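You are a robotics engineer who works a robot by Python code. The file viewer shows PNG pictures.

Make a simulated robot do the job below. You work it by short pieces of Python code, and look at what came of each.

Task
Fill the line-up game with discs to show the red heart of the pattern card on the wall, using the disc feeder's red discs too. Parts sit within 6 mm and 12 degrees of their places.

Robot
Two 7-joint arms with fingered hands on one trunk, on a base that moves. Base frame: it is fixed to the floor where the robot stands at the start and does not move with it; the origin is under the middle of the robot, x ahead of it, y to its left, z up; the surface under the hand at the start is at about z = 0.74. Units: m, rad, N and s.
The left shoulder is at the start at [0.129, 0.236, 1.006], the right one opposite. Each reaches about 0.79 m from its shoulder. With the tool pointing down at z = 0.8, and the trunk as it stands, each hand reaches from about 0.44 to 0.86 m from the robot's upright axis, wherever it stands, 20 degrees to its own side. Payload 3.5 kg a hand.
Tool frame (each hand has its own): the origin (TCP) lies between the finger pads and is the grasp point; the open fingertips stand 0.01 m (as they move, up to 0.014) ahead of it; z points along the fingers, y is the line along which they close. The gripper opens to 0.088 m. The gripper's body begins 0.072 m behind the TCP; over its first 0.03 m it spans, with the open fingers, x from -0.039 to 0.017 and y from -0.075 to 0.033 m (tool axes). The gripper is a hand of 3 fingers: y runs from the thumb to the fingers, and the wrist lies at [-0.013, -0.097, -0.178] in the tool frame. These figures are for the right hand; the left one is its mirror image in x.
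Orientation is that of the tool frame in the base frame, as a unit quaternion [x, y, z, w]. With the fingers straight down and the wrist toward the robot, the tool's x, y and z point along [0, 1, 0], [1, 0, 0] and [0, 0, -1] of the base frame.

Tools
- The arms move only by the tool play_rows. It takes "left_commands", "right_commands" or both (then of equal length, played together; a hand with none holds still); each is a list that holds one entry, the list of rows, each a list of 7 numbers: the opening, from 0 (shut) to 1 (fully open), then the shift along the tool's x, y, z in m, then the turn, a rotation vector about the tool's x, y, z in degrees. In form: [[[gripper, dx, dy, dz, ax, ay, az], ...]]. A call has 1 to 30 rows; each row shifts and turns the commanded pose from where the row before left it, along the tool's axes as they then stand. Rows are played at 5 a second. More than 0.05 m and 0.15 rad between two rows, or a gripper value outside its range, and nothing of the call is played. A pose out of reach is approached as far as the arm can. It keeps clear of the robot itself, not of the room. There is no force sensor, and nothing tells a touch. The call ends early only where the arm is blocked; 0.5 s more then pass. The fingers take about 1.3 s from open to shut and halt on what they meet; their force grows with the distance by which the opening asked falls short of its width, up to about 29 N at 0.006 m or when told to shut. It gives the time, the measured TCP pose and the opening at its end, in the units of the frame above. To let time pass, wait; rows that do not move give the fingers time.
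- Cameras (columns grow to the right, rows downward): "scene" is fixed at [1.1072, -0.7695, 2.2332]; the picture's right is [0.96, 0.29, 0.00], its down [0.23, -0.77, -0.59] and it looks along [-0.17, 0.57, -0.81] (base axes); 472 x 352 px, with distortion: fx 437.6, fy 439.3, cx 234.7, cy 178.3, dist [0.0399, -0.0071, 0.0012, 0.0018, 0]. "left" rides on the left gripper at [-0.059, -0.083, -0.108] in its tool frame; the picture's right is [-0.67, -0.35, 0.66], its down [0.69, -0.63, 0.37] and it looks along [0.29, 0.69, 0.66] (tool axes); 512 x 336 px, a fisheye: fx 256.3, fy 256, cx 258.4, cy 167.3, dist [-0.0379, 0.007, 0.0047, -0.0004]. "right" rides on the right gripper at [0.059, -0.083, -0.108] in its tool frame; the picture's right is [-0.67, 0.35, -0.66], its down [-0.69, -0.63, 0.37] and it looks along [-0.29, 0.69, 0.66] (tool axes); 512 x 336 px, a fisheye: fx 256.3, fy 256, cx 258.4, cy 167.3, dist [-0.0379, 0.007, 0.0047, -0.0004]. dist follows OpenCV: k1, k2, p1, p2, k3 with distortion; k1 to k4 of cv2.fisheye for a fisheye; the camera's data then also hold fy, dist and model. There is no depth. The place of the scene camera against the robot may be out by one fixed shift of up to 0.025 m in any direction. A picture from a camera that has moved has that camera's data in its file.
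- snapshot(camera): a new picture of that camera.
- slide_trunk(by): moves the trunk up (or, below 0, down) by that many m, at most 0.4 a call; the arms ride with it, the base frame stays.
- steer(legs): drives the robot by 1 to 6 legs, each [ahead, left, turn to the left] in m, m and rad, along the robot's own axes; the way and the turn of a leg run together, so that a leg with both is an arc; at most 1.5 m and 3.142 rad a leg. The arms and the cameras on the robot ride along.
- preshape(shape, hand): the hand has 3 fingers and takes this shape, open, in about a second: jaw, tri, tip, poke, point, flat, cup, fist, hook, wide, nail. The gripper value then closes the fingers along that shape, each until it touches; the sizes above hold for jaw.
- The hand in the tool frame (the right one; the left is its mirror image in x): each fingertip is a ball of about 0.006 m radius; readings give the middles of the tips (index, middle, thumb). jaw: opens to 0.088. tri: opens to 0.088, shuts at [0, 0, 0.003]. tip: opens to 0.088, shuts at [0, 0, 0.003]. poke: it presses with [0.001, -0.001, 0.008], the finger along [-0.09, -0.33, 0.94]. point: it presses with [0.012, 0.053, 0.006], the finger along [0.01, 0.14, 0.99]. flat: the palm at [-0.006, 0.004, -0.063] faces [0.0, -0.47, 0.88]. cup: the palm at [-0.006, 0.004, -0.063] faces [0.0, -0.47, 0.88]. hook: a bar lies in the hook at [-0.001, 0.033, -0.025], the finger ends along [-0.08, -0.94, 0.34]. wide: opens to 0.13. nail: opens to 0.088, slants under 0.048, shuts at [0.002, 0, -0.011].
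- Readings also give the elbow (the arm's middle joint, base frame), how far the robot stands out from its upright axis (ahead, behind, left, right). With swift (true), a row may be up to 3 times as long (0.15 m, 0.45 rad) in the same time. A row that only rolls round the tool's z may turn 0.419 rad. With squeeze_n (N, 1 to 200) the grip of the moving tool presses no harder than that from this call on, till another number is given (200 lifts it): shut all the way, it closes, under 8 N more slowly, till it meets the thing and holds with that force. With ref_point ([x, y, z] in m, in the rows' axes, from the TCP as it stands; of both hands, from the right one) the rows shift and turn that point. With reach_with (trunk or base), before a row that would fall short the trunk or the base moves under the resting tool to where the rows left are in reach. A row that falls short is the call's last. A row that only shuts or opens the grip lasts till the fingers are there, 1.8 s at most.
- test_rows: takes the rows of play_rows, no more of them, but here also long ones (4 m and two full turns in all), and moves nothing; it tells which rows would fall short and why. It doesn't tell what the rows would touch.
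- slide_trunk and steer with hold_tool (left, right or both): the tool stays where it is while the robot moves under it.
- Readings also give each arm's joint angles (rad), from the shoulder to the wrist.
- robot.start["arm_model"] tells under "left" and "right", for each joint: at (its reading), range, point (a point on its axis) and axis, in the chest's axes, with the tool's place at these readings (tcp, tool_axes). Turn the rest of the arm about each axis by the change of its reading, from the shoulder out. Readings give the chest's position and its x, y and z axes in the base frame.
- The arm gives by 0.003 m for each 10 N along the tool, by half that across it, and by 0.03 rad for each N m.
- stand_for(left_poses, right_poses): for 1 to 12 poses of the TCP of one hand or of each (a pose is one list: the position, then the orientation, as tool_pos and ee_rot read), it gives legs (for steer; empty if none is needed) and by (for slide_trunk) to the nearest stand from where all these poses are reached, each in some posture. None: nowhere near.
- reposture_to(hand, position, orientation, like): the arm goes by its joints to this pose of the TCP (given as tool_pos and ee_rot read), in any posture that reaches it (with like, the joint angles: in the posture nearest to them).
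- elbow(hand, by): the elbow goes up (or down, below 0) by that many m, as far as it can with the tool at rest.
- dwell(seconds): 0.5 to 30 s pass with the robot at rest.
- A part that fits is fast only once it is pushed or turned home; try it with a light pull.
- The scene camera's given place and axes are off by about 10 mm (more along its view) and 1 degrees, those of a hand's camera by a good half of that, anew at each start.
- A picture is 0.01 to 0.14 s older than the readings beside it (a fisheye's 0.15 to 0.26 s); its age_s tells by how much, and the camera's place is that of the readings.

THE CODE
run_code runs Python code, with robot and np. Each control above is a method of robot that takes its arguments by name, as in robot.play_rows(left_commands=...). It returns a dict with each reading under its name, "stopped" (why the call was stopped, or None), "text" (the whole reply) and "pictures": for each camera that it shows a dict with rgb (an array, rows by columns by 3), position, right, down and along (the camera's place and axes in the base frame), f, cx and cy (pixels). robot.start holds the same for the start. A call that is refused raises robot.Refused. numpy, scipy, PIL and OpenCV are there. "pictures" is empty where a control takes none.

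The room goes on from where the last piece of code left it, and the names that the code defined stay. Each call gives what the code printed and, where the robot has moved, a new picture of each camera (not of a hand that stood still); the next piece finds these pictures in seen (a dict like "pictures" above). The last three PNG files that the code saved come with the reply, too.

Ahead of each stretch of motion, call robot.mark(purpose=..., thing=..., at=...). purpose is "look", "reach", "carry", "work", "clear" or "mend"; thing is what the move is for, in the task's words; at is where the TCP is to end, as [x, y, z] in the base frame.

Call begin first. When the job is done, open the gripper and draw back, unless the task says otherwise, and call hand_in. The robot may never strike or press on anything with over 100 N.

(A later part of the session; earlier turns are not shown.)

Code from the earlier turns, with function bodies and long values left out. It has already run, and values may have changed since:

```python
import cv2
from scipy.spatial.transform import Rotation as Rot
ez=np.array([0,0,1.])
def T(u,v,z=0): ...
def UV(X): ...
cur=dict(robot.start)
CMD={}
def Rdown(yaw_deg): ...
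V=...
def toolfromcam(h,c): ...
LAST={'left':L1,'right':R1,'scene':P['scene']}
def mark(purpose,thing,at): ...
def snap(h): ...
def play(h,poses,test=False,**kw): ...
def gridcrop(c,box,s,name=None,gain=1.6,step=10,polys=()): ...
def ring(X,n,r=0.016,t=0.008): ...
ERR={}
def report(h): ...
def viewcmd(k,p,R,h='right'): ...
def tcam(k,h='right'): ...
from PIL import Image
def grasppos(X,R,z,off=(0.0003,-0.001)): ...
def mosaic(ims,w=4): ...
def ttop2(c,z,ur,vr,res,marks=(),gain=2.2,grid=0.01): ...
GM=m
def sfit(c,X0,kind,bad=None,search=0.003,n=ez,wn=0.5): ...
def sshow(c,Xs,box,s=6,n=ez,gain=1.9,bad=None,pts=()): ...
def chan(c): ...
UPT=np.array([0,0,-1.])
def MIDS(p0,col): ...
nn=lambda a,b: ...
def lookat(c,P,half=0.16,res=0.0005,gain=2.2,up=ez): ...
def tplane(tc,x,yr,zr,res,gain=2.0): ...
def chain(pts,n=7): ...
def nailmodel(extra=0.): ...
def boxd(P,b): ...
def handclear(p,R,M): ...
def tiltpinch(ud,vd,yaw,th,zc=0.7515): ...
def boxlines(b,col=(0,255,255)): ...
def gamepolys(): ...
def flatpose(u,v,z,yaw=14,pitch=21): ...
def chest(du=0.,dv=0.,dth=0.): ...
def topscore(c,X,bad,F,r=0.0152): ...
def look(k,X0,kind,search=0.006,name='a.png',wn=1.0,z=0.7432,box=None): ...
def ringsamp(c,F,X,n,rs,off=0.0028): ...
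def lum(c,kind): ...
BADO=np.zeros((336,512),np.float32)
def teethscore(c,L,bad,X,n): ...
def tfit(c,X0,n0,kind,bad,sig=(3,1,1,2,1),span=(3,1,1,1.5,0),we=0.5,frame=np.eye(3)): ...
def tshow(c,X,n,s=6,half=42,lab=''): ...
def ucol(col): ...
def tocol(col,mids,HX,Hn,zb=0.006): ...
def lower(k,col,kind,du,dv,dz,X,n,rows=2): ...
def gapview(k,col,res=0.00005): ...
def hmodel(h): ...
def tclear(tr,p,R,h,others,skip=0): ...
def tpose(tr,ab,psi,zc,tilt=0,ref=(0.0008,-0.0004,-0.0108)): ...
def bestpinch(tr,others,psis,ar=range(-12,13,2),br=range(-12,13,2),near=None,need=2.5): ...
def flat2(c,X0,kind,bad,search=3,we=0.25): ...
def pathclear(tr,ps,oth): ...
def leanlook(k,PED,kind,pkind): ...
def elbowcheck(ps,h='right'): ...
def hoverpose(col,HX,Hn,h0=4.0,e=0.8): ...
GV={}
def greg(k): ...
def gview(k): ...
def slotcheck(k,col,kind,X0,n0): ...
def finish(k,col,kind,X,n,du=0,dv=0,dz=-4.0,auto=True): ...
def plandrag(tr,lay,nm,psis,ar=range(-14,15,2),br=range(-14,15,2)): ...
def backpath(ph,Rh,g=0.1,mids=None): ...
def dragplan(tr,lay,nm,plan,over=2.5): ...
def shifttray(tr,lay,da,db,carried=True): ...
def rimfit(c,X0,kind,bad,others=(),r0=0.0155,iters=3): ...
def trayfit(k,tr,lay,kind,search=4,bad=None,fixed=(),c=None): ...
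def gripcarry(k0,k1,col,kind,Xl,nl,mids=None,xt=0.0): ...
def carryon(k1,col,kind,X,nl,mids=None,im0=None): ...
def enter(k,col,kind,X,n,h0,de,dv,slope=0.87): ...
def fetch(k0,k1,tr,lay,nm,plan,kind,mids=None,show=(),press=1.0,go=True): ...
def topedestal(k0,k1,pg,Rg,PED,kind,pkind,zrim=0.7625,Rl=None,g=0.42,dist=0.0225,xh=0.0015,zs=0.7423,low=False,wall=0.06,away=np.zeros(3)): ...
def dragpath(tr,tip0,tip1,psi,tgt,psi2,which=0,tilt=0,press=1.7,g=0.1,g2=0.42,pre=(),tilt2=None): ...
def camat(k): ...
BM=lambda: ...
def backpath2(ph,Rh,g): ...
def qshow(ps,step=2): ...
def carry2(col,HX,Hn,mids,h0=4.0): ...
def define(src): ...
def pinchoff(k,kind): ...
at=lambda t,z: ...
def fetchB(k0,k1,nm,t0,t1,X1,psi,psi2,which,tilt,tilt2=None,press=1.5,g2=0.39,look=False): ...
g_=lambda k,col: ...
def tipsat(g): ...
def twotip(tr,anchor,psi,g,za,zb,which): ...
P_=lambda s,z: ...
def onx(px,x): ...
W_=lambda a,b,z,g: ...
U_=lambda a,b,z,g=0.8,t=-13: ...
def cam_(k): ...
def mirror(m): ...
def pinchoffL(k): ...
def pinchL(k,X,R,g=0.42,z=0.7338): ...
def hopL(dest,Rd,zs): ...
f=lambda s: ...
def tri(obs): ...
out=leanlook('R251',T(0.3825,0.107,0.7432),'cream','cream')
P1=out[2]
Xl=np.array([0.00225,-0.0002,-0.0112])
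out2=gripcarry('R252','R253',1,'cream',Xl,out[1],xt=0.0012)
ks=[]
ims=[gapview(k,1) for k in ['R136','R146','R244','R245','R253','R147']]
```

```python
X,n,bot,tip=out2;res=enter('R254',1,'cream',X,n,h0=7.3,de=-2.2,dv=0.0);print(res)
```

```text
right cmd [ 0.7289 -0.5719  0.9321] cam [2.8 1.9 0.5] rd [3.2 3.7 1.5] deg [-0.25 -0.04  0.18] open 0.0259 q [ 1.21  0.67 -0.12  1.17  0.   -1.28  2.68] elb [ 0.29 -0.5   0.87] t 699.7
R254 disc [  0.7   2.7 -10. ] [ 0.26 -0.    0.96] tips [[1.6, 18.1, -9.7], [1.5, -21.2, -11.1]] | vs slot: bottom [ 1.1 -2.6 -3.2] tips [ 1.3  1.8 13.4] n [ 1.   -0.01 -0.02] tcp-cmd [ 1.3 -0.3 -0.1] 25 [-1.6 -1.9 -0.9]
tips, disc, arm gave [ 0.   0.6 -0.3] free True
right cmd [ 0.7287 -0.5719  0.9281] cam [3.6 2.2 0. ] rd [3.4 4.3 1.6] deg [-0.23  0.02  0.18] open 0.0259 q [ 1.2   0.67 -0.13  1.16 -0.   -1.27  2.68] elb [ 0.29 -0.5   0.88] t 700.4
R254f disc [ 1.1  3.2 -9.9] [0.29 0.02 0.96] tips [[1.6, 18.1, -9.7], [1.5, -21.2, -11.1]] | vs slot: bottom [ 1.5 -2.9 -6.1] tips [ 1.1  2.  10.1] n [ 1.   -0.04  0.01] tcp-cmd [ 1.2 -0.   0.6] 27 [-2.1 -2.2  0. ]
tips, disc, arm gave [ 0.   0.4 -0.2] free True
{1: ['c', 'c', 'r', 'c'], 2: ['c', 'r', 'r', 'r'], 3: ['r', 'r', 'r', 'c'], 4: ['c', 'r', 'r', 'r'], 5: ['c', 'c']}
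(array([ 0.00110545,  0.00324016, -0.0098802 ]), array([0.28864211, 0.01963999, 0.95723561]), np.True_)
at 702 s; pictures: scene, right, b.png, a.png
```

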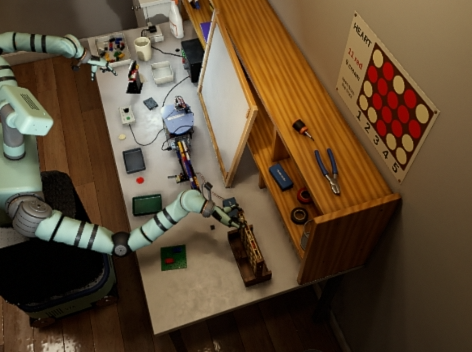

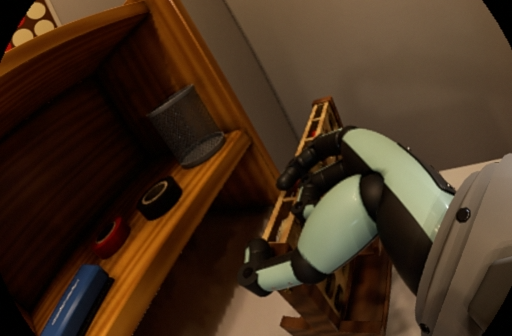

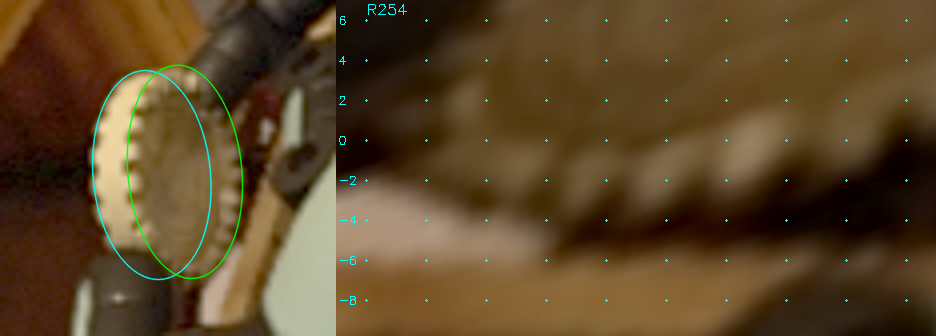

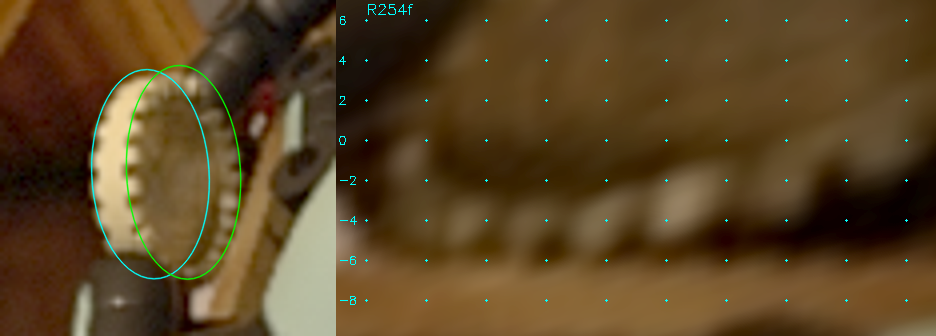

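```python
p,R=CMD['right'];CMD['right']=(p+T(0.0026,0.0017,0.0004),Rot.from_rotvec(ez*np.radians(0.19))*R);ERR['right']=[]
RA=T(0.409,-0.1555,0.7432);Rg=Rdown(32);g=0.42;ph=grasppos(RA,Rg,0.748,(0.0012,-0.0004))
ps=backpath2(ph,Rg,g);elbowcheck(ps);t=play('right',ps,test=True);print(len(ps),t[:100])
if t.startswith('every'):
    mark('reach','red disc',ph);r=play('right',ps+[ps[-1]]);V['R255']=LAST['right']
    c=viewcmd('R255',*CMD['right']);X1=sfit(c,RA,'red',BADO>0,search=0.006);X2=rimfit(c,X1,'redT',BADO);print(np.round(UV(X1),4),np.round(UV(X2),4))
    Image.fromarray(sshow(c,[X1],(185,150,315,270),6)).save('a.png')
```

```text
arm axis to table 0.137 at row 0 [ 0.28 -0.51  0.87] end elbow [ 0.3  -0.5   0.89] miss 0.0000 joint room 0.32
23 every row is in reach
right fingertips at the last pose, as now bent (base frame): [[0.434, 0.137, 0
right cmd [ 0.41   -0.1563  0.748 ] cam [ 1.1 -0.4 -1.4] rd [ 1.7  0.4 -0.4] deg [-0.22 -0.1   0.  ] open 0.0384 q [ 1.31  0.76 -1.04  2.12  1.18 -1.64  1.48] elb [ 0.3  -0.5   0.89] t 709.7
[ 0.4084 -0.1555  0.7432] [ 0.408  -0.1555  0.7432]
at 710 s; pictures: scene, right, a.png
```

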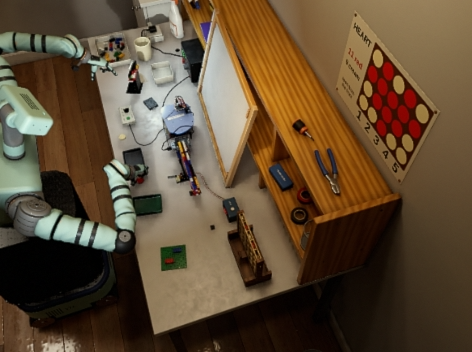

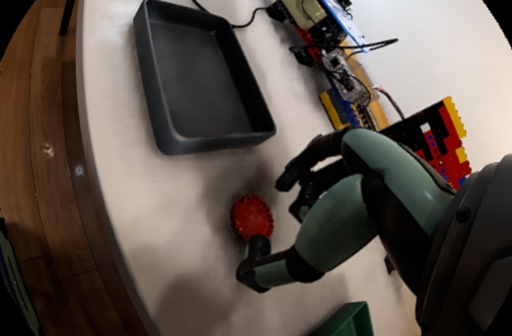

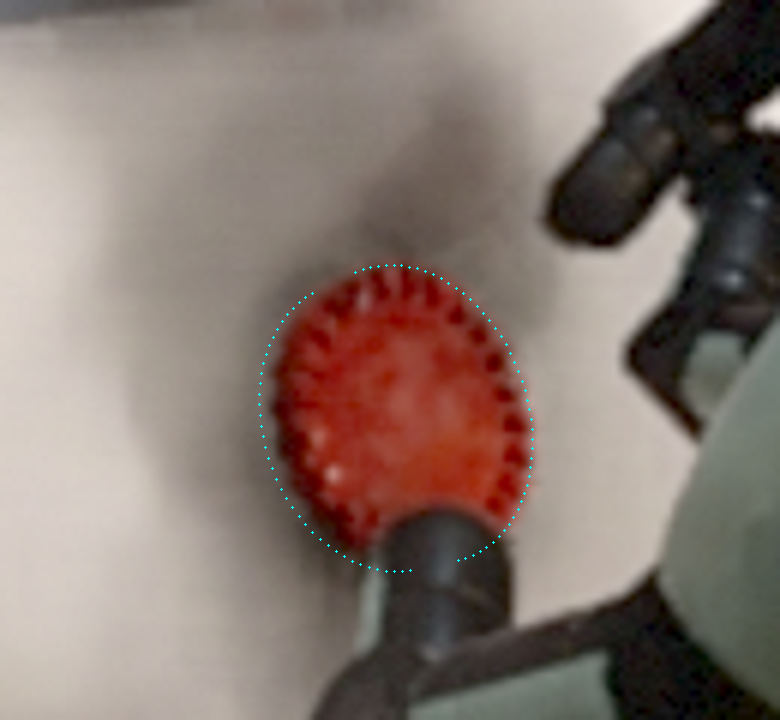

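```python
p,R=CMD['right'];CMD['right']=(p+T(0.0011,-0.001,-0.0010),Rot.from_rotvec(T(*np.radians([-0.17,-0.05,0])))*R);ERR['right']=[]
c=viewcmd('R255',*CMD['right']);X1=sfit(c,RA,'red',BADO>0,search=0.006);X2=rimfit(c,X1,'redT',BADO);print(np.round(UV(X1),4),np.round(UV(X2),4),np.round(UV(P1),4))
RA=0.5*(X1+X2);pg=grasppos(RA,Rg,0.7336,(0.0012,-0.0004))
PED=P1+T(0.0008,0.0003,0)
out=topedestal('R256','R257',pg,Rg,PED,'red','cream',zrim=0.765,Rl=Rdown(35),g=0.42,wall=0.195)
```

```text
[ 0.4082 -0.1566  0.7432] [ 0.4081 -0.1565  0.7432] [0.3832 0.1073 0.7432]
right cmd [ 0.4091 -0.1573  0.7336] cam [-0.7 -0.8 -0.2] rd [-0.2  1.5  2.3] deg [-0.19 -0.1   0.05] open 0.0273 q [ 1.28  0.75 -1.06  2.11  1.14 -1.62  1.48] elb [ 0.29 -0.5   0.88] t 712.0
[[0.0009, 0.0185, -0.0102], [-0.0068, -0.0029, -0.0445], [0.0011, -0.021, -0.0127]] disc at [  2.   -0.5 -10.9]
right cmd [0.3978 0.0886 0.7364] cam [ 0.   2.  -0.1] rd [0.1 2.7 1.6] deg [ 0.12 -0.31 -0.13] open 0.0409 q [ 1.6   0.01 -1.17  1.36  1.06 -1.58  1.51] elb [ 0.3  -0.27  0.9 ] t 715.8
[[0.0013, 0.0257, -0.0109], [-0.0074, -0.0038, -0.0402], [0.0014, -0.0268, -0.0111]]
az 181.3 L 20.5
stand [26.1 -0.7 -6.8] lean [  4.   -0.2 -11.3] [ 0.29 -0.01  0.96] teeth [  4.2  -0.4 -11.1] [ 0.29 -0.08  0.95] 0.38
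at 716 s; pictures: scene, right, a.png
```

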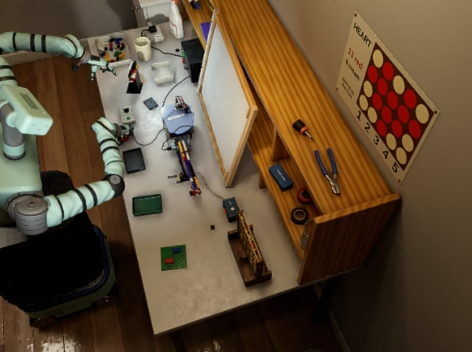

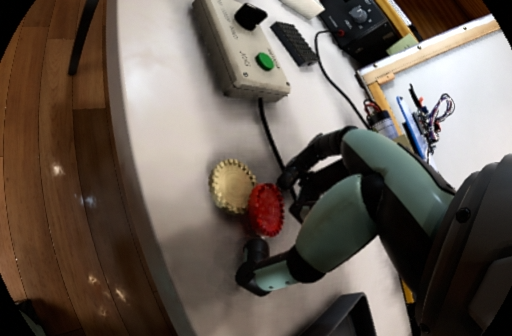

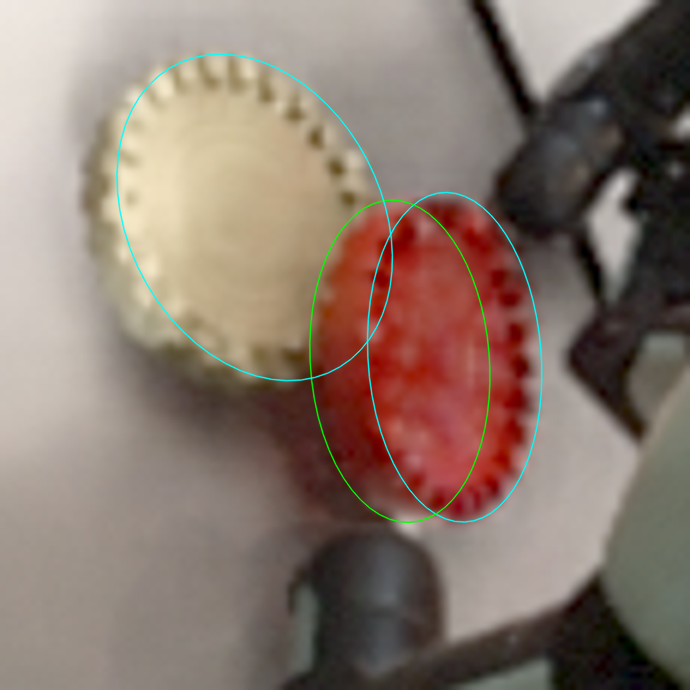

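```python
P1=out[2];Xl=np.array([0.0042,-0.0002,-0.0112]);nl=out[1]
HX=np.array([-0.0008,-0.0002,-0.0098]);Hn=nn(nl[0]-0.02,nl[1]-0.02);p0=CMD['right'][0];v5=GM['v0']-GM['pv']*2
mids=[(p0*[1,1,0]+0.775*ez,0.0),(T(0.425,-0.12,0.80),0.05),(T(0.455,-0.36,0.835),0.28),(T(0.52,0.5*(v5-0.45),0.895),0.6),(T(0.63,v5+0.01,0.965),0.92)]
for m in (MIDS(p0,5),mids):
    ps,p1,R1=carry2(5,HX,Hn,m,h0=5.5);print(len(ps));elbowcheck(ps);print(play('right',ps[:30],test=True)[:100])
print(np.round([UV(q[0]) for q in ps],3))
```

```text
29
arm axis to table 0.158 at row 4 [ 0.32 -0.44  0.9 ] end elbow [ 0.27 -0.56  0.93] miss 0.0000 joint room 0.21
every row is in reach
right fingertips at the last pose, as now bent (base frame): [[1.01, -0.188, 0
28
arm axis to table 0.164 at row 4 [ 0.33 -0.43  0.9 ] end elbow [ 0.27 -0.56  0.93] miss 0.0000 joint room 0.17
every row is in reach
right fingertips at the last pose, as now bent (base frame): [[1.01, -0.188, 0
[[ 0.398  0.088  0.759]
 [ 0.403  0.051  0.78 ]
 [ 0.408  0.007  0.785]
 [ 0.414 -0.037  0.79 ]
 [ 0.42  -0.081  0.795]
 [ 0.425 -0.124  0.801]
 [ 0.431 -0.168  0.807]
 [ 0.436 -0.212  0.813]
 [ 0.442 -0.255  0.82 ]
 [ 0.447 -0.299  0.826]
 [ 0.453 -0.342  0.833]
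 [ 0.462 -0.385  0.842]
 [ 0.474 -0.425  0.852]
 [ 0.486 -0.465  0.863]
 [ 0.497 -0.505  0.874]
 [ 0.509 -0.545  0.885]
 [ 0.523 -0.581  0.896]
 [ 0.541 -0.607  0.908]
 [ 0.56  -0.629  0.921]
 [ 0.58  -0.651  0.933]
 [ 0.6   -0.673  0.946]
 [ 0.621 -0.695  0.958]
 [ 0.654 -0.71   0.966]
 [ 0.698 -0.716  0.964]
 [ 0.715 -0.717  0.951]
 [ 0.72  -0.717  0.945]
 [ 0.723 -0.717  0.942]
 [ 0.723 -0.717  0.942]]
at 718 s; pictures: scene
```

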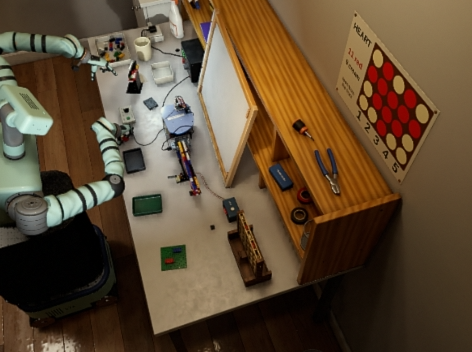

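```python
out2=gripcarry('R258','R259',5,'red',Xl,nl,xt=0.0012)
```

```text
right cmd [0.3961 0.0911 0.7364] cam [-0.6 -0.1  1.1] rd [-1.2  2.1  1.1] deg [ 0.15 -0.27 -0.18] open 0.026 q [ 1.6   0.   -1.17  1.36  1.06 -1.58  1.51] elb [ 0.3  -0.26  0.9 ] t 719.9
gripped [ 0.5 -0.2 -9.9] [ 0.3  -0.02  0.95] [[0.0005, 0.0178, -0.01], [-0.0073, -0.0037, -0.0452], [0.002, -0.0205, -0.01]] off -0.7
arm axis to table 0.158 at row 4 [ 0.32 -0.43  0.9 ] end elbow [ 0.27 -0.56  0.93] miss 0.0000 joint room 0.21
right cmd [ 0.7232 -0.7167  0.9419] cam [-0.5  0.5 -1. ] rd [-0.   1.9  0.6] deg [-0.07 -0.14  0.2 ] open 0.0258 q [ 1.23  0.92 -0.12  0.87  0.13 -0.87  2.47] elb [ 0.27 -0.56  0.92] t 726.4
R259 disc [-0.7  1.7 -8.8] [ 0.29 -0.01  0.96] tips [[2.3, 17.5, -9.7], [2.0, -20.5, -10.0]] | vs slot: bottom [-4.3  0.1  3.7] tips [-4.8  3.4 22.4] n [ 1.   -0.01  0.02] tcp-cmd [-0.6  1.3 -1.2] 28 [-0.2  1.3 -0.8]
lands at -0.9
at 726 s; pictures: scene, right, a.png
```

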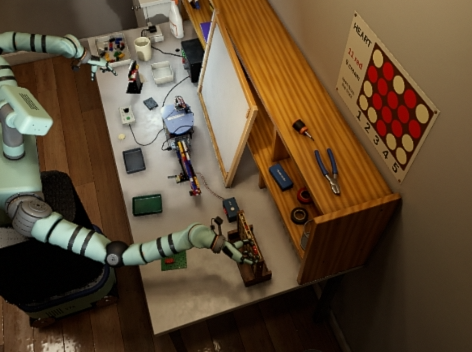

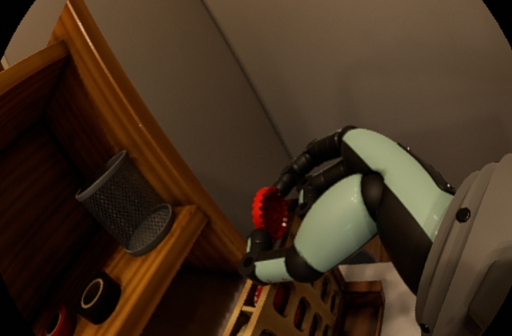

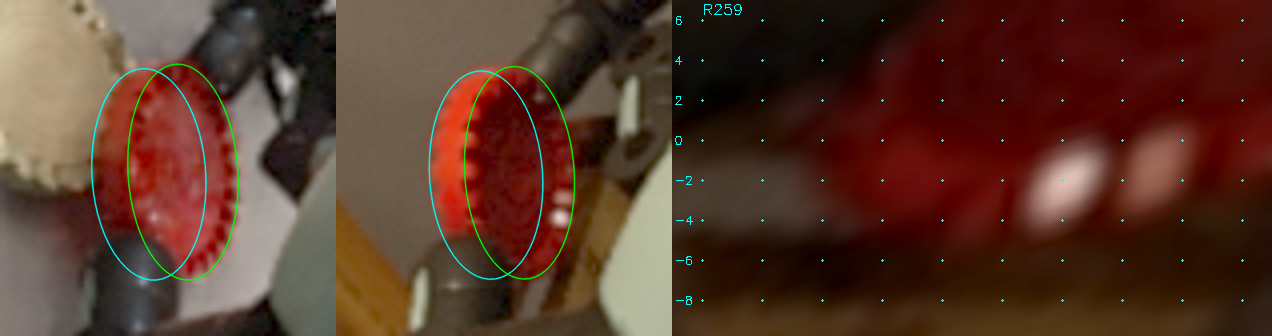

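```python
ks5=[k for k,vv in GV.items() if UV(vv[1])[0]>0.70 and UV(vv[1])[1]<-0.70];print([(k,np.round(UV(GV[k][1]),4).tolist()) for k in ks5])
ims=[gapview(k,4) for k in ['R226','R227','R237','R238']]+[gapview(k,5) for k in ks5[-4:]]
Image.fromarray(mosaic([np.clip(255*(i/255.)**(1/1.3),0,255).astype(np.uint8) for i in ims],2)).save('a.png')
```

```text
[('R156', [0.7248, -0.7153, 0.9409]), ('R157', [0.7306, -0.7185, 0.9367]), ('R157f', [0.7302, -0.7155, 0.933]), ('R167', [0.7251, -0.7156, 0.9423]), ('R168', [0.7316, -0.7159, 0.9365]), ('R168f', [0.7316, -0.716, 0.9324]), ('R259', [0.7226, -0.7154, 0.9407])]
at 726 s; pictures: a.png
```

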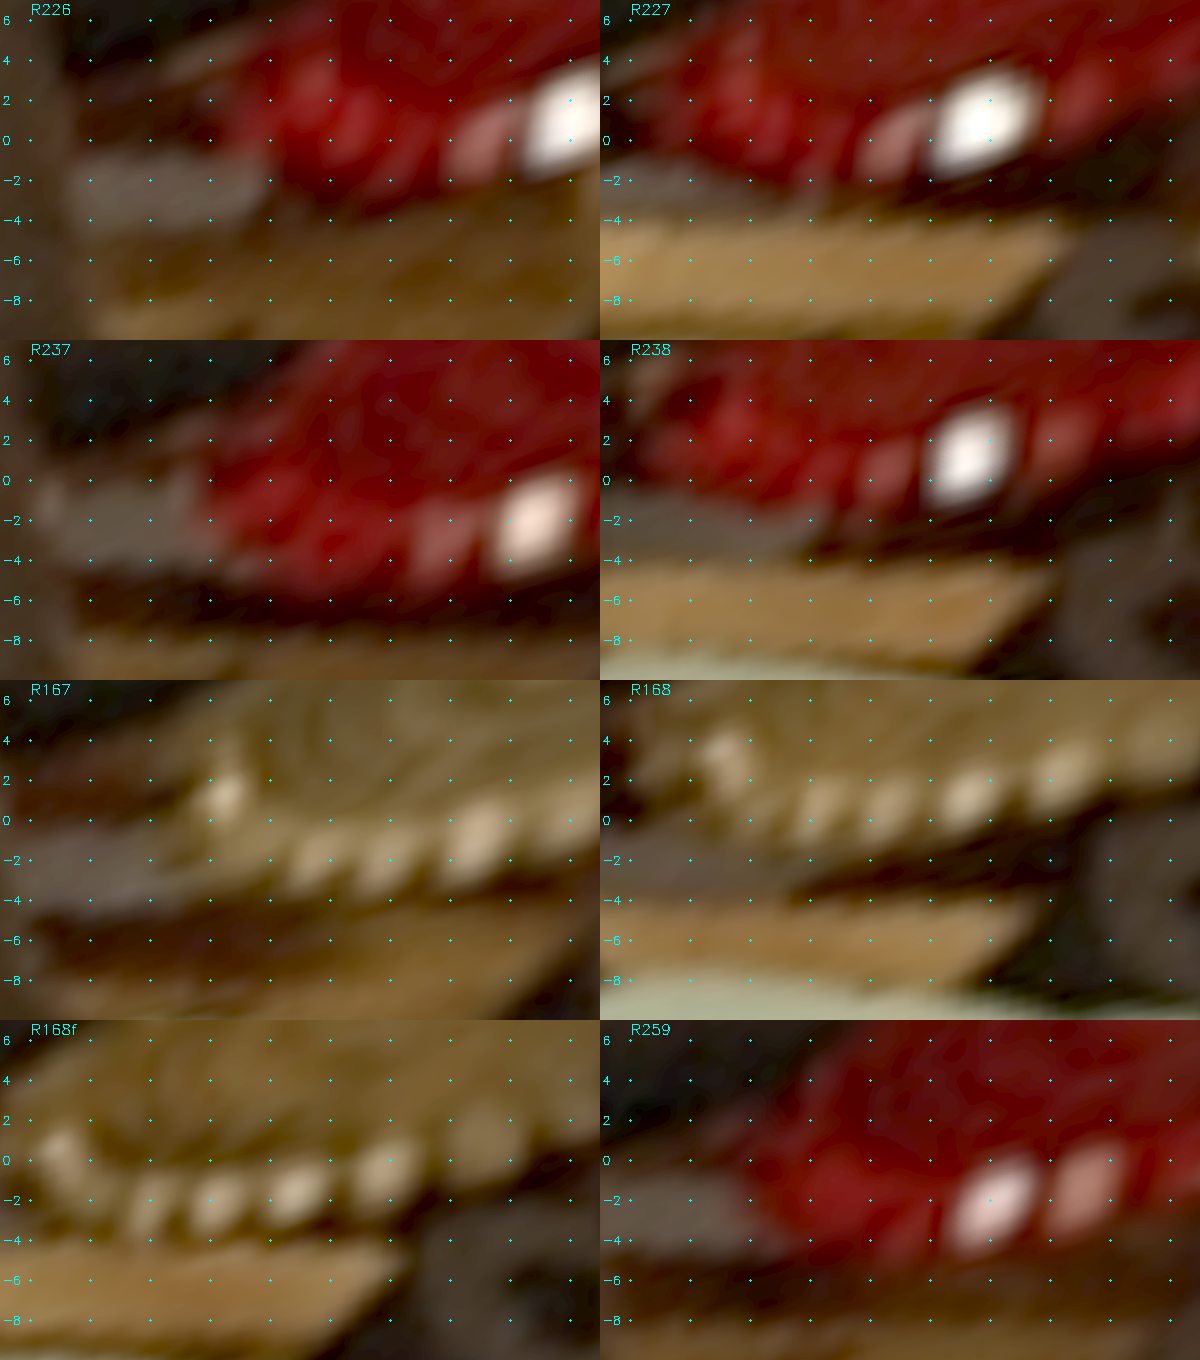

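```python
X,n,bot,tip=out2;res=enter('R260',5,'red',X,n,h0=4.2,de=1.9,dv=-0.3);print(res)
```

```text
right cmd [ 0.7294 -0.717   0.9351] cam [-1.3  1.5  0.4] rd [0.2 2.2 0.9] deg [-0.13 -0.21  0.19] open 0.0258 q [ 1.25  0.9  -0.13  0.81  0.1  -0.83  2.48] elb [ 0.28 -0.55  0.92] t 727.3
R260 disc [-0.4  3.  -8.9] [0.29 0.01 0.96] tips [[2.3, 17.5, -9.7], [2.0, -20.5, -10.0]] | vs slot: bottom [ 1.6 -0.1 -1.7] tips [ 1.1  4.5 16.7] n [ 1.   -0.03  0.02] tcp-cmd [-1.   2.7 -0.2] 28 [-0.3  2.  -0.6]
tips, disc, arm gave [0.  0.3 0.8] free True
right cmd [ 0.7292 -0.717   0.9311] cam [-0.2  1.2 -0. ] rd [0.7 2.6 0.8] deg [-0.02 -0.15  0.1 ] open 0.0256 q [ 1.25  0.9  -0.14  0.8   0.09 -0.82  2.48] elb [ 0.28 -0.55  0.92] t 728.2
R260f disc [ 0.4  2.  -9. ] [0.35 0.01 0.94] tips [[0.9, 18.1, -9.8], [2.0, -20.5, -10.0]] | vs slot: bottom [ 2.6  0.7 -5.5] tips [ 0.9  4.  11.4] n [ 1.   -0.03  0.08] tcp-cmd [-0.7  2.5 -0.7] 25 [-0.9  1.8 -0.9]
tips, disc, arm gave [-0.7  0.8 -0.2] free True
{1: ['c', 'c', 'r', 'c'], 2: ['c', 'r', 'r', 'r'], 3: ['r', 'r', 'r', 'c'], 4: ['c', 'r', 'r', 'r'], 5: ['c', 'c', 'r']}
(array([ 0.00035957,  0.0019613 , -0.00904819]), array([0.34829045, 0.00879183, 0.93734544]), np.True_)
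at 730 s; pictures: scene, right, b.png, a.png
```

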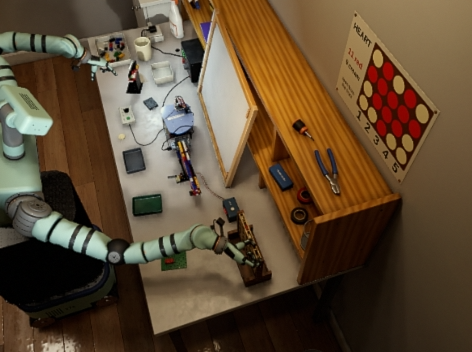

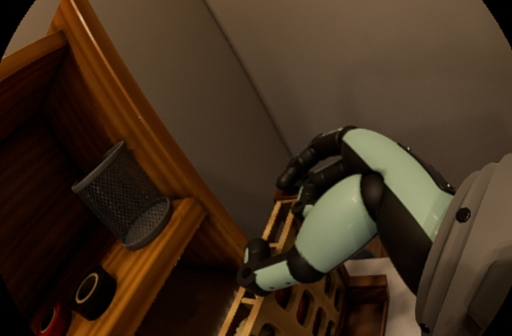

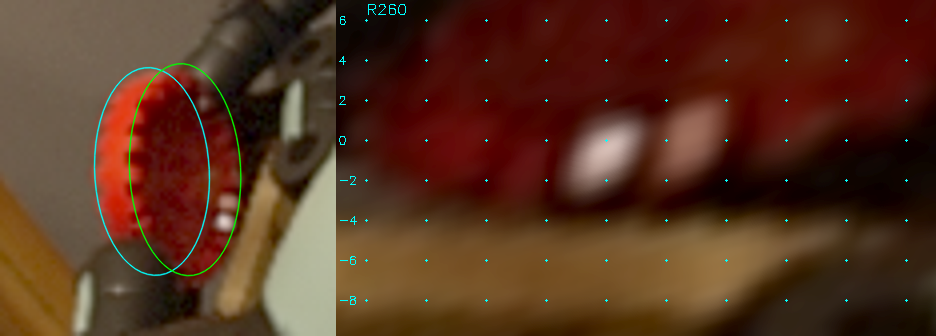

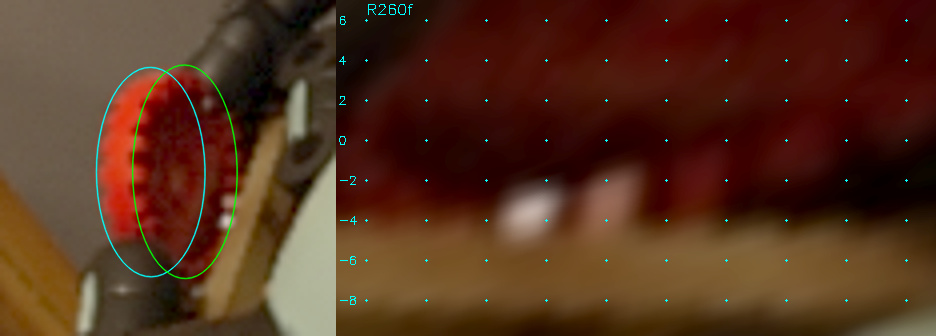

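```python
L=[]
for k in V:
    if str(k).startswith('R'):
        try: p,R=toolfromcam('right',V[k])
        except Exception as e: continue
        q=UV(p)
        if q[0]<0.58 and q[1]<-0.42 and q[2]<0.86:
            y=UV(R.apply([0,1,0]));L.append(k);print(k,np.round(q,4),round(np.degrees(np.arctan2(y[1],y[0])),0))
cs=robot.snapshot(camera='scene')['pictures']['scene']
Image.fromarray(ttop2(cs,0.742,(0.33,0.70),(-0.75,-0.15),0.0006,gain=1.3,grid=0.05)).save('a.png')
```

```text
R34 [ 0.567  -0.647   0.7836] -35.0
R35 [ 0.5664 -0.6517  0.7486] -35.0
R36 [ 0.5664 -0.6515  0.7485] -35.0
R37 [ 0.5666 -0.6519  0.7761] -35.0
R38 [ 0.5666 -0.6519  0.7761] -35.0
R39 [ 0.5666 -0.6519  0.7761] -35.0
R40 [ 0.568  -0.6515  0.7543] -35.0
R41 [ 0.5671 -0.6525  0.7596] -35.0
R42 [ 0.5685 -0.651   0.7556] -35.0
R43 [ 0.5697 -0.6509  0.7346] -35.0
R44 [ 0.5708 -0.6505  0.7358] -35.0
R45 [ 0.571  -0.6503  0.7658] -35.0
R54 [ 0.5224 -0.5496  0.7806] -80.0
R55 [ 0.5189 -0.5525  0.7495] -92.0
R56 [ 0.5181 -0.5488  0.7718] -92.0
R57 [ 0.4742 -0.5288  0.7686] -82.0
R58 [ 0.477  -0.5288  0.7573] -82.0
R59 [ 0.4749 -0.5277  0.7572] -82.0
R60 [ 0.4749 -0.5277  0.7572] -82.0
R61 [ 0.5162 -0.5018  0.7739] -45.0
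R62 [ 0.5123 -0.5037  0.75  ] -25.0
R63 [ 0.5136 -0.5055  0.7492] -25.0
R64 [ 0.5123 -0.5057  0.7784] -25.0
R70 [ 0.3932 -0.7032  0.7783] -42.0
R71 [ 0.3934 -0.7064  0.7487] -42.0
R72 [ 0.3945 -0.7056  0.7667] -42.0
R73 [ 0.3945 -0.7056  0.7666] -42.0
R74 [ 0.3891 -0.7068  0.7486] -42.0
R75 [ 0.3906 -0.7068  0.7658] -42.0
R76 [ 0.4046 -0.7033  0.7505] -42.0
R77 [ 0.4039 -0.7047  0.7528] -42.0
R78 [ 0.4052 -0.7042  0.7612] -42.0
R79 [ 0.4015 -0.7039  0.7332] -42.0
R80 [ 0.4023 -0.7032  0.7457] -42.0
R81 [ 0.3963 -0.5897  0.741 ] -42.0
R82 [ 0.3936 -0.59    0.734 ] -42.0
R83 [ 0.3956 -0.5895  0.7336] -42.0
R84 [ 0.395  -0.5902  0.7583] -42.0
R85 [ 0.5309 -0.6346  0.8137] -69.0
R108 [ 0.5567 -0.6035  0.7668] 0.0
R111 [ 0.5488 -0.6355  0.7661] 14.0
R112 [ 0.5488 -0.6356  0.7662] 14.0
R113 [ 0.5479 -0.6373  0.7664] 14.0
R119 [ 0.4994 -0.6119  0.7418] 40.0
R122 [ 0.4971 -0.6094  0.7348] 35.0
R123 [ 0.4959 -0.6072  0.7362] 35.0
at 733 s; pictures: a.png
```

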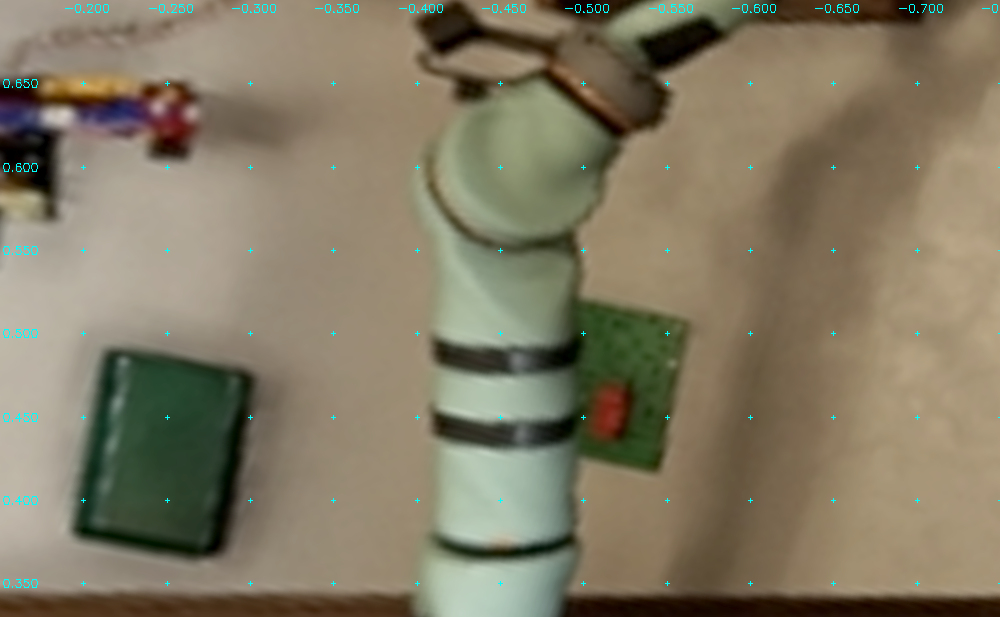

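```python
print([k for k in V if str(k).startswith('R') and k[1:4] in [str(i) for i in range(113,128)]])
ims=[]
for k in ['R113','R119','R122','R123']:
    im=gridcrop(V[k],(60,30,340,290),2.4,None,1.7,step=0).copy();cv2.putText(im,k,(3,14),0,0.5,(0,255,255),1);ims.append(im)
Image.fromarray(mosaic(ims,2)).save('a.png')
ims=[]
for k in ['R120','R121','R122','R123','R124','R125']:
    if k in V:
        p,R=toolfromcam('right',V[k]);print(k,np.round(UV(p),4))
        im=gridcrop(V[k],(190,150,310,270),4,None,1.9,step=0).copy();cv2.putText(im,k,(3,14),0,0.5,(0,255,255),1);ims.append(im)
Image.fromarray(mosaic(ims,3)).save('b.png')
Image.fromarray(ttop2(camat('R123'),0.743,(0.37,0.56),(-0.66,-0.46),0.00025,gain=1.7)).save('c.png')
```

```text
['R113', 'R114', 'R115', 'R116', 'R117', 'R118', 'R119', 'R120', 'R121', 'R122', 'R123', 'R124', 'R125', 'R126', 'R127']
R120 [ 0.5817 -0.6312  0.7515]
R121 [ 0.584  -0.632   0.7331]
R122 [ 0.4971 -0.6094  0.7348]
R123 [ 0.4959 -0.6072  0.7362]
R124 [ 0.7282 -0.6081  0.9413]
R125 [ 0.7278 -0.6075  0.9378]
at 733 s; pictures: a.png, b.png, c.png
```

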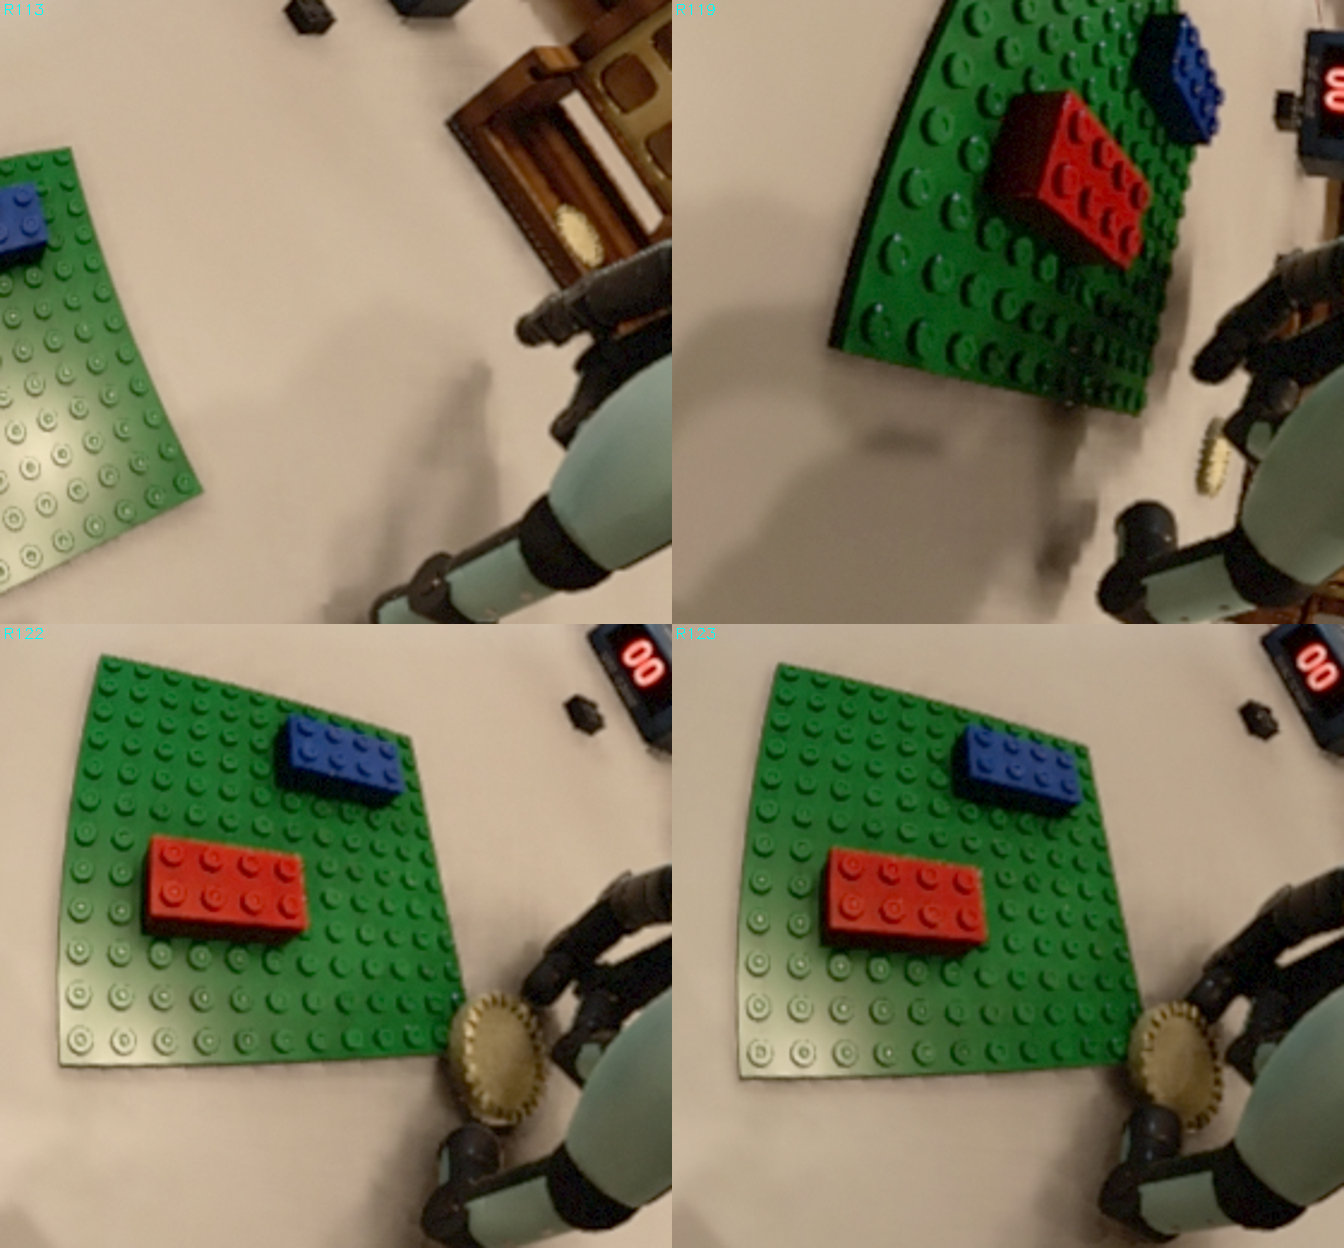

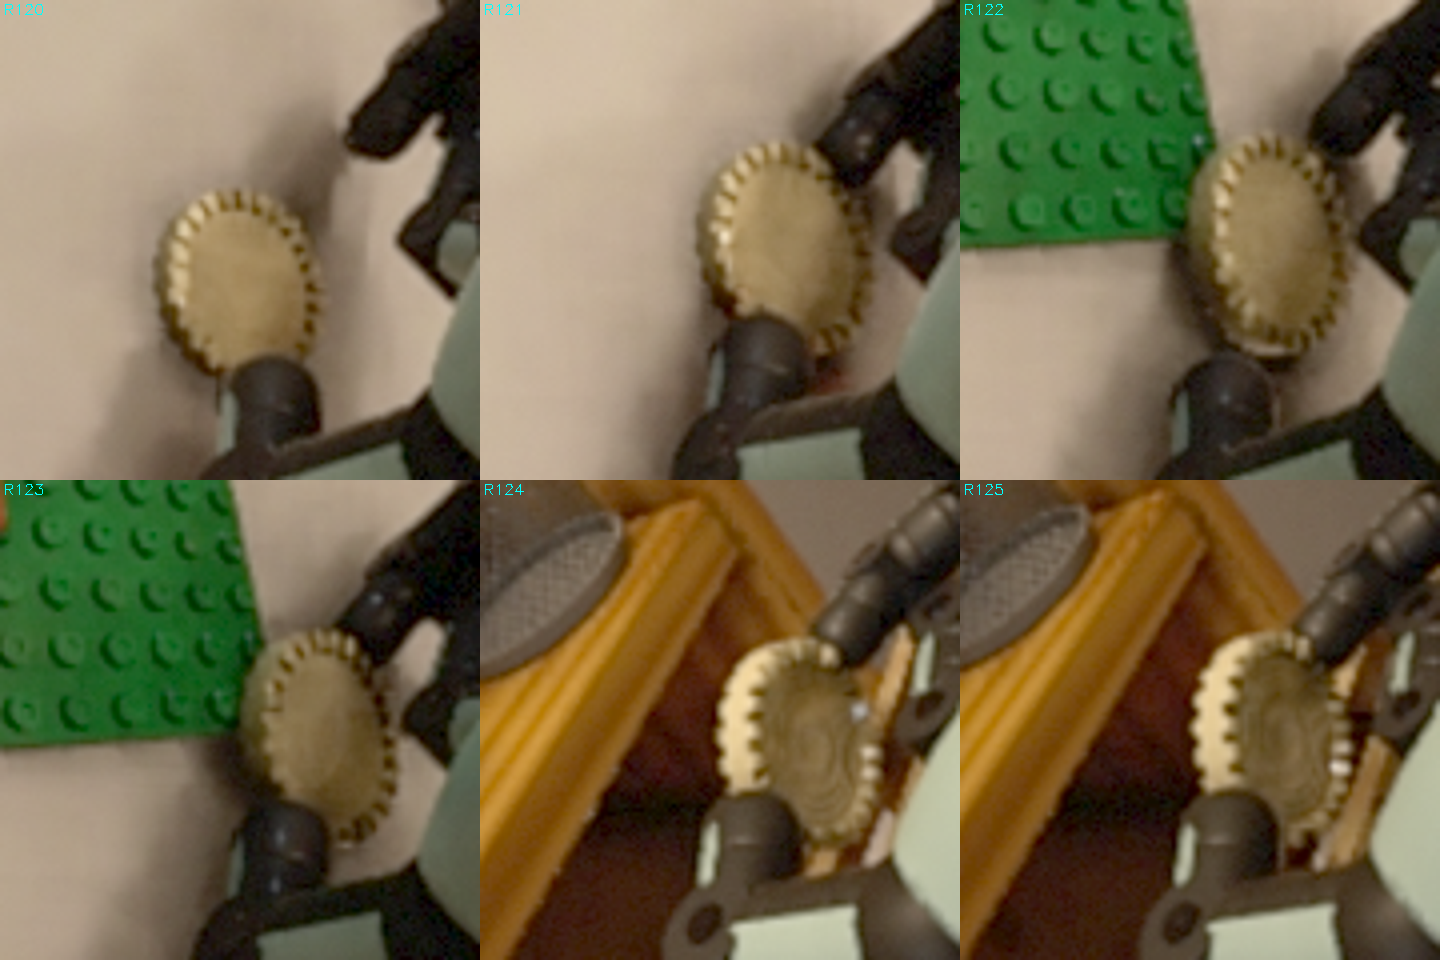

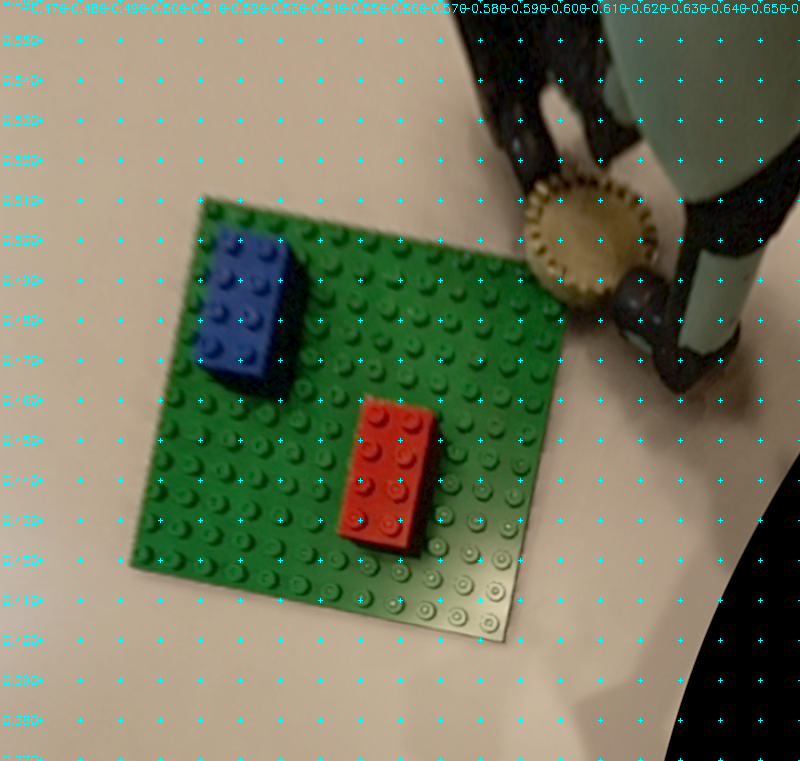

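```python
Rg=Rdown(35);g=0.42;print(np.round(UV(P1),4));ph=grasppos(P1,Rg,0.748,(0.0012,-0.0004))
ps=backpath2(ph,Rg,g);elbowcheck(ps);t=play('right',ps[:30],test=True);print(len(ps),t[:100])
if t.startswith('every') and len(ps)<=30:
    mark('reach','cream disc',ph);r=play('right',(ps+[ps[-1]])[:30]);V['R261']=snap('right');report('right')
    c=viewcmd('R261',*CMD['right']);X1=sfit(c,P1,'creamT',BADO>0,search=0.006);X2=rimfit(c,X1,'cream',BADO);print(np.round(UV(X1),4),np.round(UV(X2),4))
    Image.fromarray(sshow(c,[X1],(185,150,315,270),6)).save('a.png')
    cs=robot.snapshot(camera='scene')['pictures']['scene'];gridcrop(cs,(215,200,285,290),10,'b.png',1.6,step=0)
```

```text
[0.3823 0.1096 0.7432]
arm axis to table 0.184 at row 28 [ 0.3  -0.24  0.92] end elbow [ 0.3  -0.24  0.92] miss 0.0000 joint room 0.32
29 every row is in reach
right fingertips at the last pose, as now bent (base frame): [[0.255, 0.337, 0
right cmd [0.3833 0.1089 0.748 ] cam [-0.1  1.   1. ] rd [0.7 3.2 1. ] deg [-0.18  0.07  0.1 ] open 0.0377 q [ 1.72 -0.02 -1.26  1.31  1.16 -1.53  1.58] elb [ 0.31 -0.24  0.93] t 742.6
right cmd [0.3833 0.1089 0.748 ] cam [-0.1  1.   1.1] rd [0.7 3.2 1. ] deg [-0.18  0.07  0.1 ] open 0.0377 q [ 1.72 -0.02 -1.26  1.31  1.16 -1.53  1.58] elb [ 0.31 -0.24  0.93] t 742.6
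[0.3813 0.1087 0.7432] [0.3802 0.1085 0.7432]
at 743 s; pictures: scene, right, a.png, b.png
```

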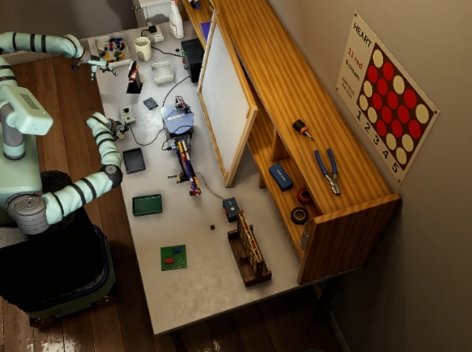

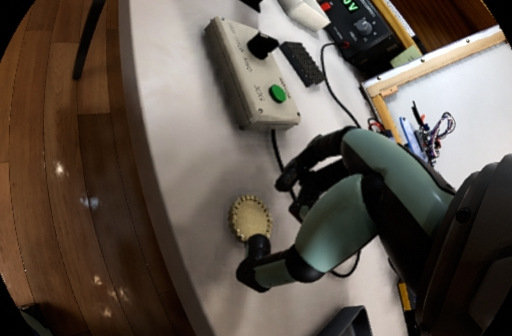

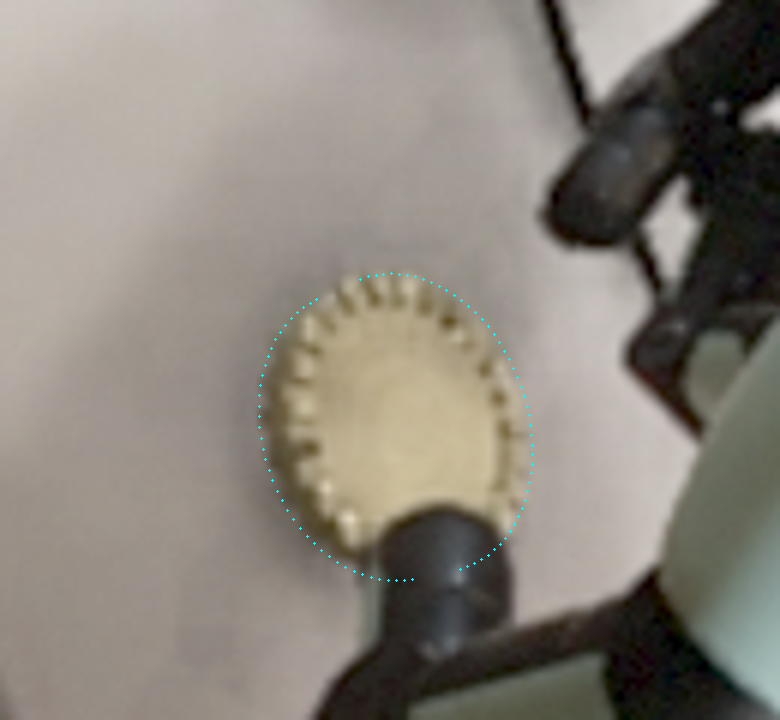

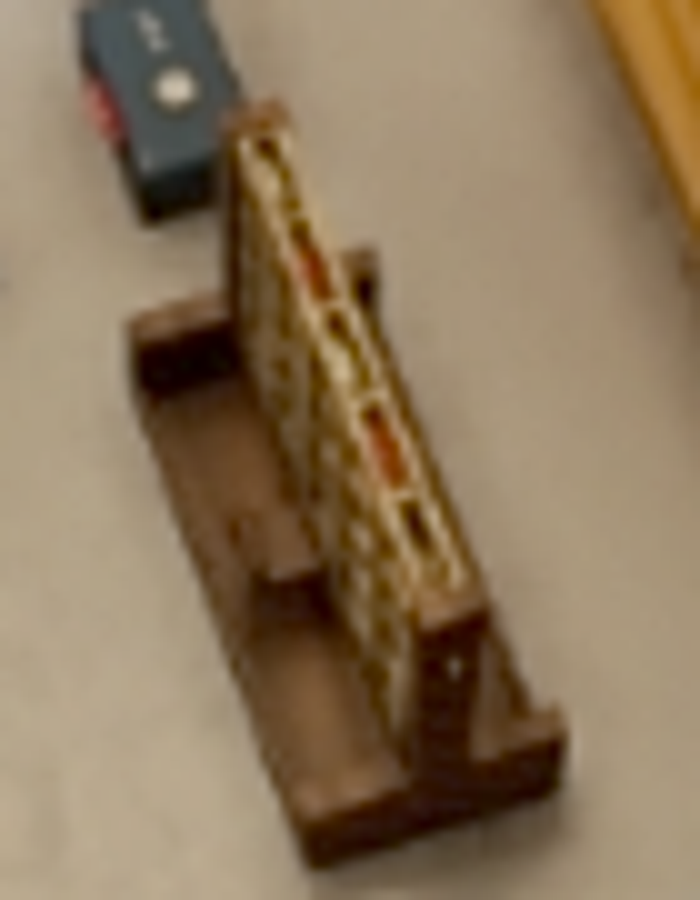

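```python
XP=0.6*X1+0.4*X2+Rg.apply([-0.0002,0.0003,0]);pg=grasppos(XP,Rg,0.7336,(0.0012,-0.0004));g=0.42
mark('reach','cream disc',pg)
r=play('right',[(pg+0.005*ez,Rg,g),(pg+0.001*ez,Rg,g),(pg,Rg,g),(pg,Rg,0),(pg,Rg,0)],squeeze_n=6);V['R262']=LAST['right'];o=pinchoff('R262','cream')*1000;print(cur['right_fingertips'],'disc at',np.round(o,1))
show=lambda k:gridcrop(tcam(k),(215,165,305,265),5,None,1.9,step=0,polys=list(ring(np.array([0.0012,-0.0004,-0.0075]),UPT,r=0.0157,t=0.0062)))
ims=[show('R121'),show('R262')]
if abs(o[0]-1.3)<1.5 and 0.0245<cur['right_opening']<0.031:
    pl=T(0.42,-0.185,0.7338);L=np.linalg.norm((pl-pg)[:2]);at=lambda t,z:((pg+(pl-pg)*t)*[1,1,0]+z*ez,Rg,0)
    ps=[at(0,0.7416),at(0.02,0.757)]+[at(t,float(np.interp(t*L,[0.05,0.238,L],[0.771,0.771,0.749]))) for t in np.linspace(0.02,0.98,7)[1:]]+[at(1,0.740),at(1,0.735),at(1,0.7338)]
    print(np.round([UV(q[0]) for q in ps],3))
    mark('carry','cream disc, toward the plate that tilts it for a deeper grip',pl)
    r=play('right',ps,squeeze_n=6);V['R263']=LAST['right'];o=pinchoff('R263','cream')*1000;print(cur['right_fingertips'],'disc at',np.round(o,1));ims.append(show('R263'))
Image.fromarray(np.hstack(ims)).save('a.png')
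```

```text
right cmd [0.3822 0.1079 0.7336] cam [-1.   1.9  0.6] rd [-0.6  1.9  3.6] deg [-0.2   0.05  0.05] open 0.0275 q [ 1.7  -0.03 -1.28  1.31  1.13 -1.51  1.58] elb [ 0.3  -0.24  0.92] t 745.0
[[0.0018, 0.0195, -0.0102], [-0.0063, -0.0039, -0.0451], [0.0019, -0.0218, -0.0121]] disc at [ 3.6 -0.5 -8.4]
at 745 s; pictures: scene, right, a.png
```

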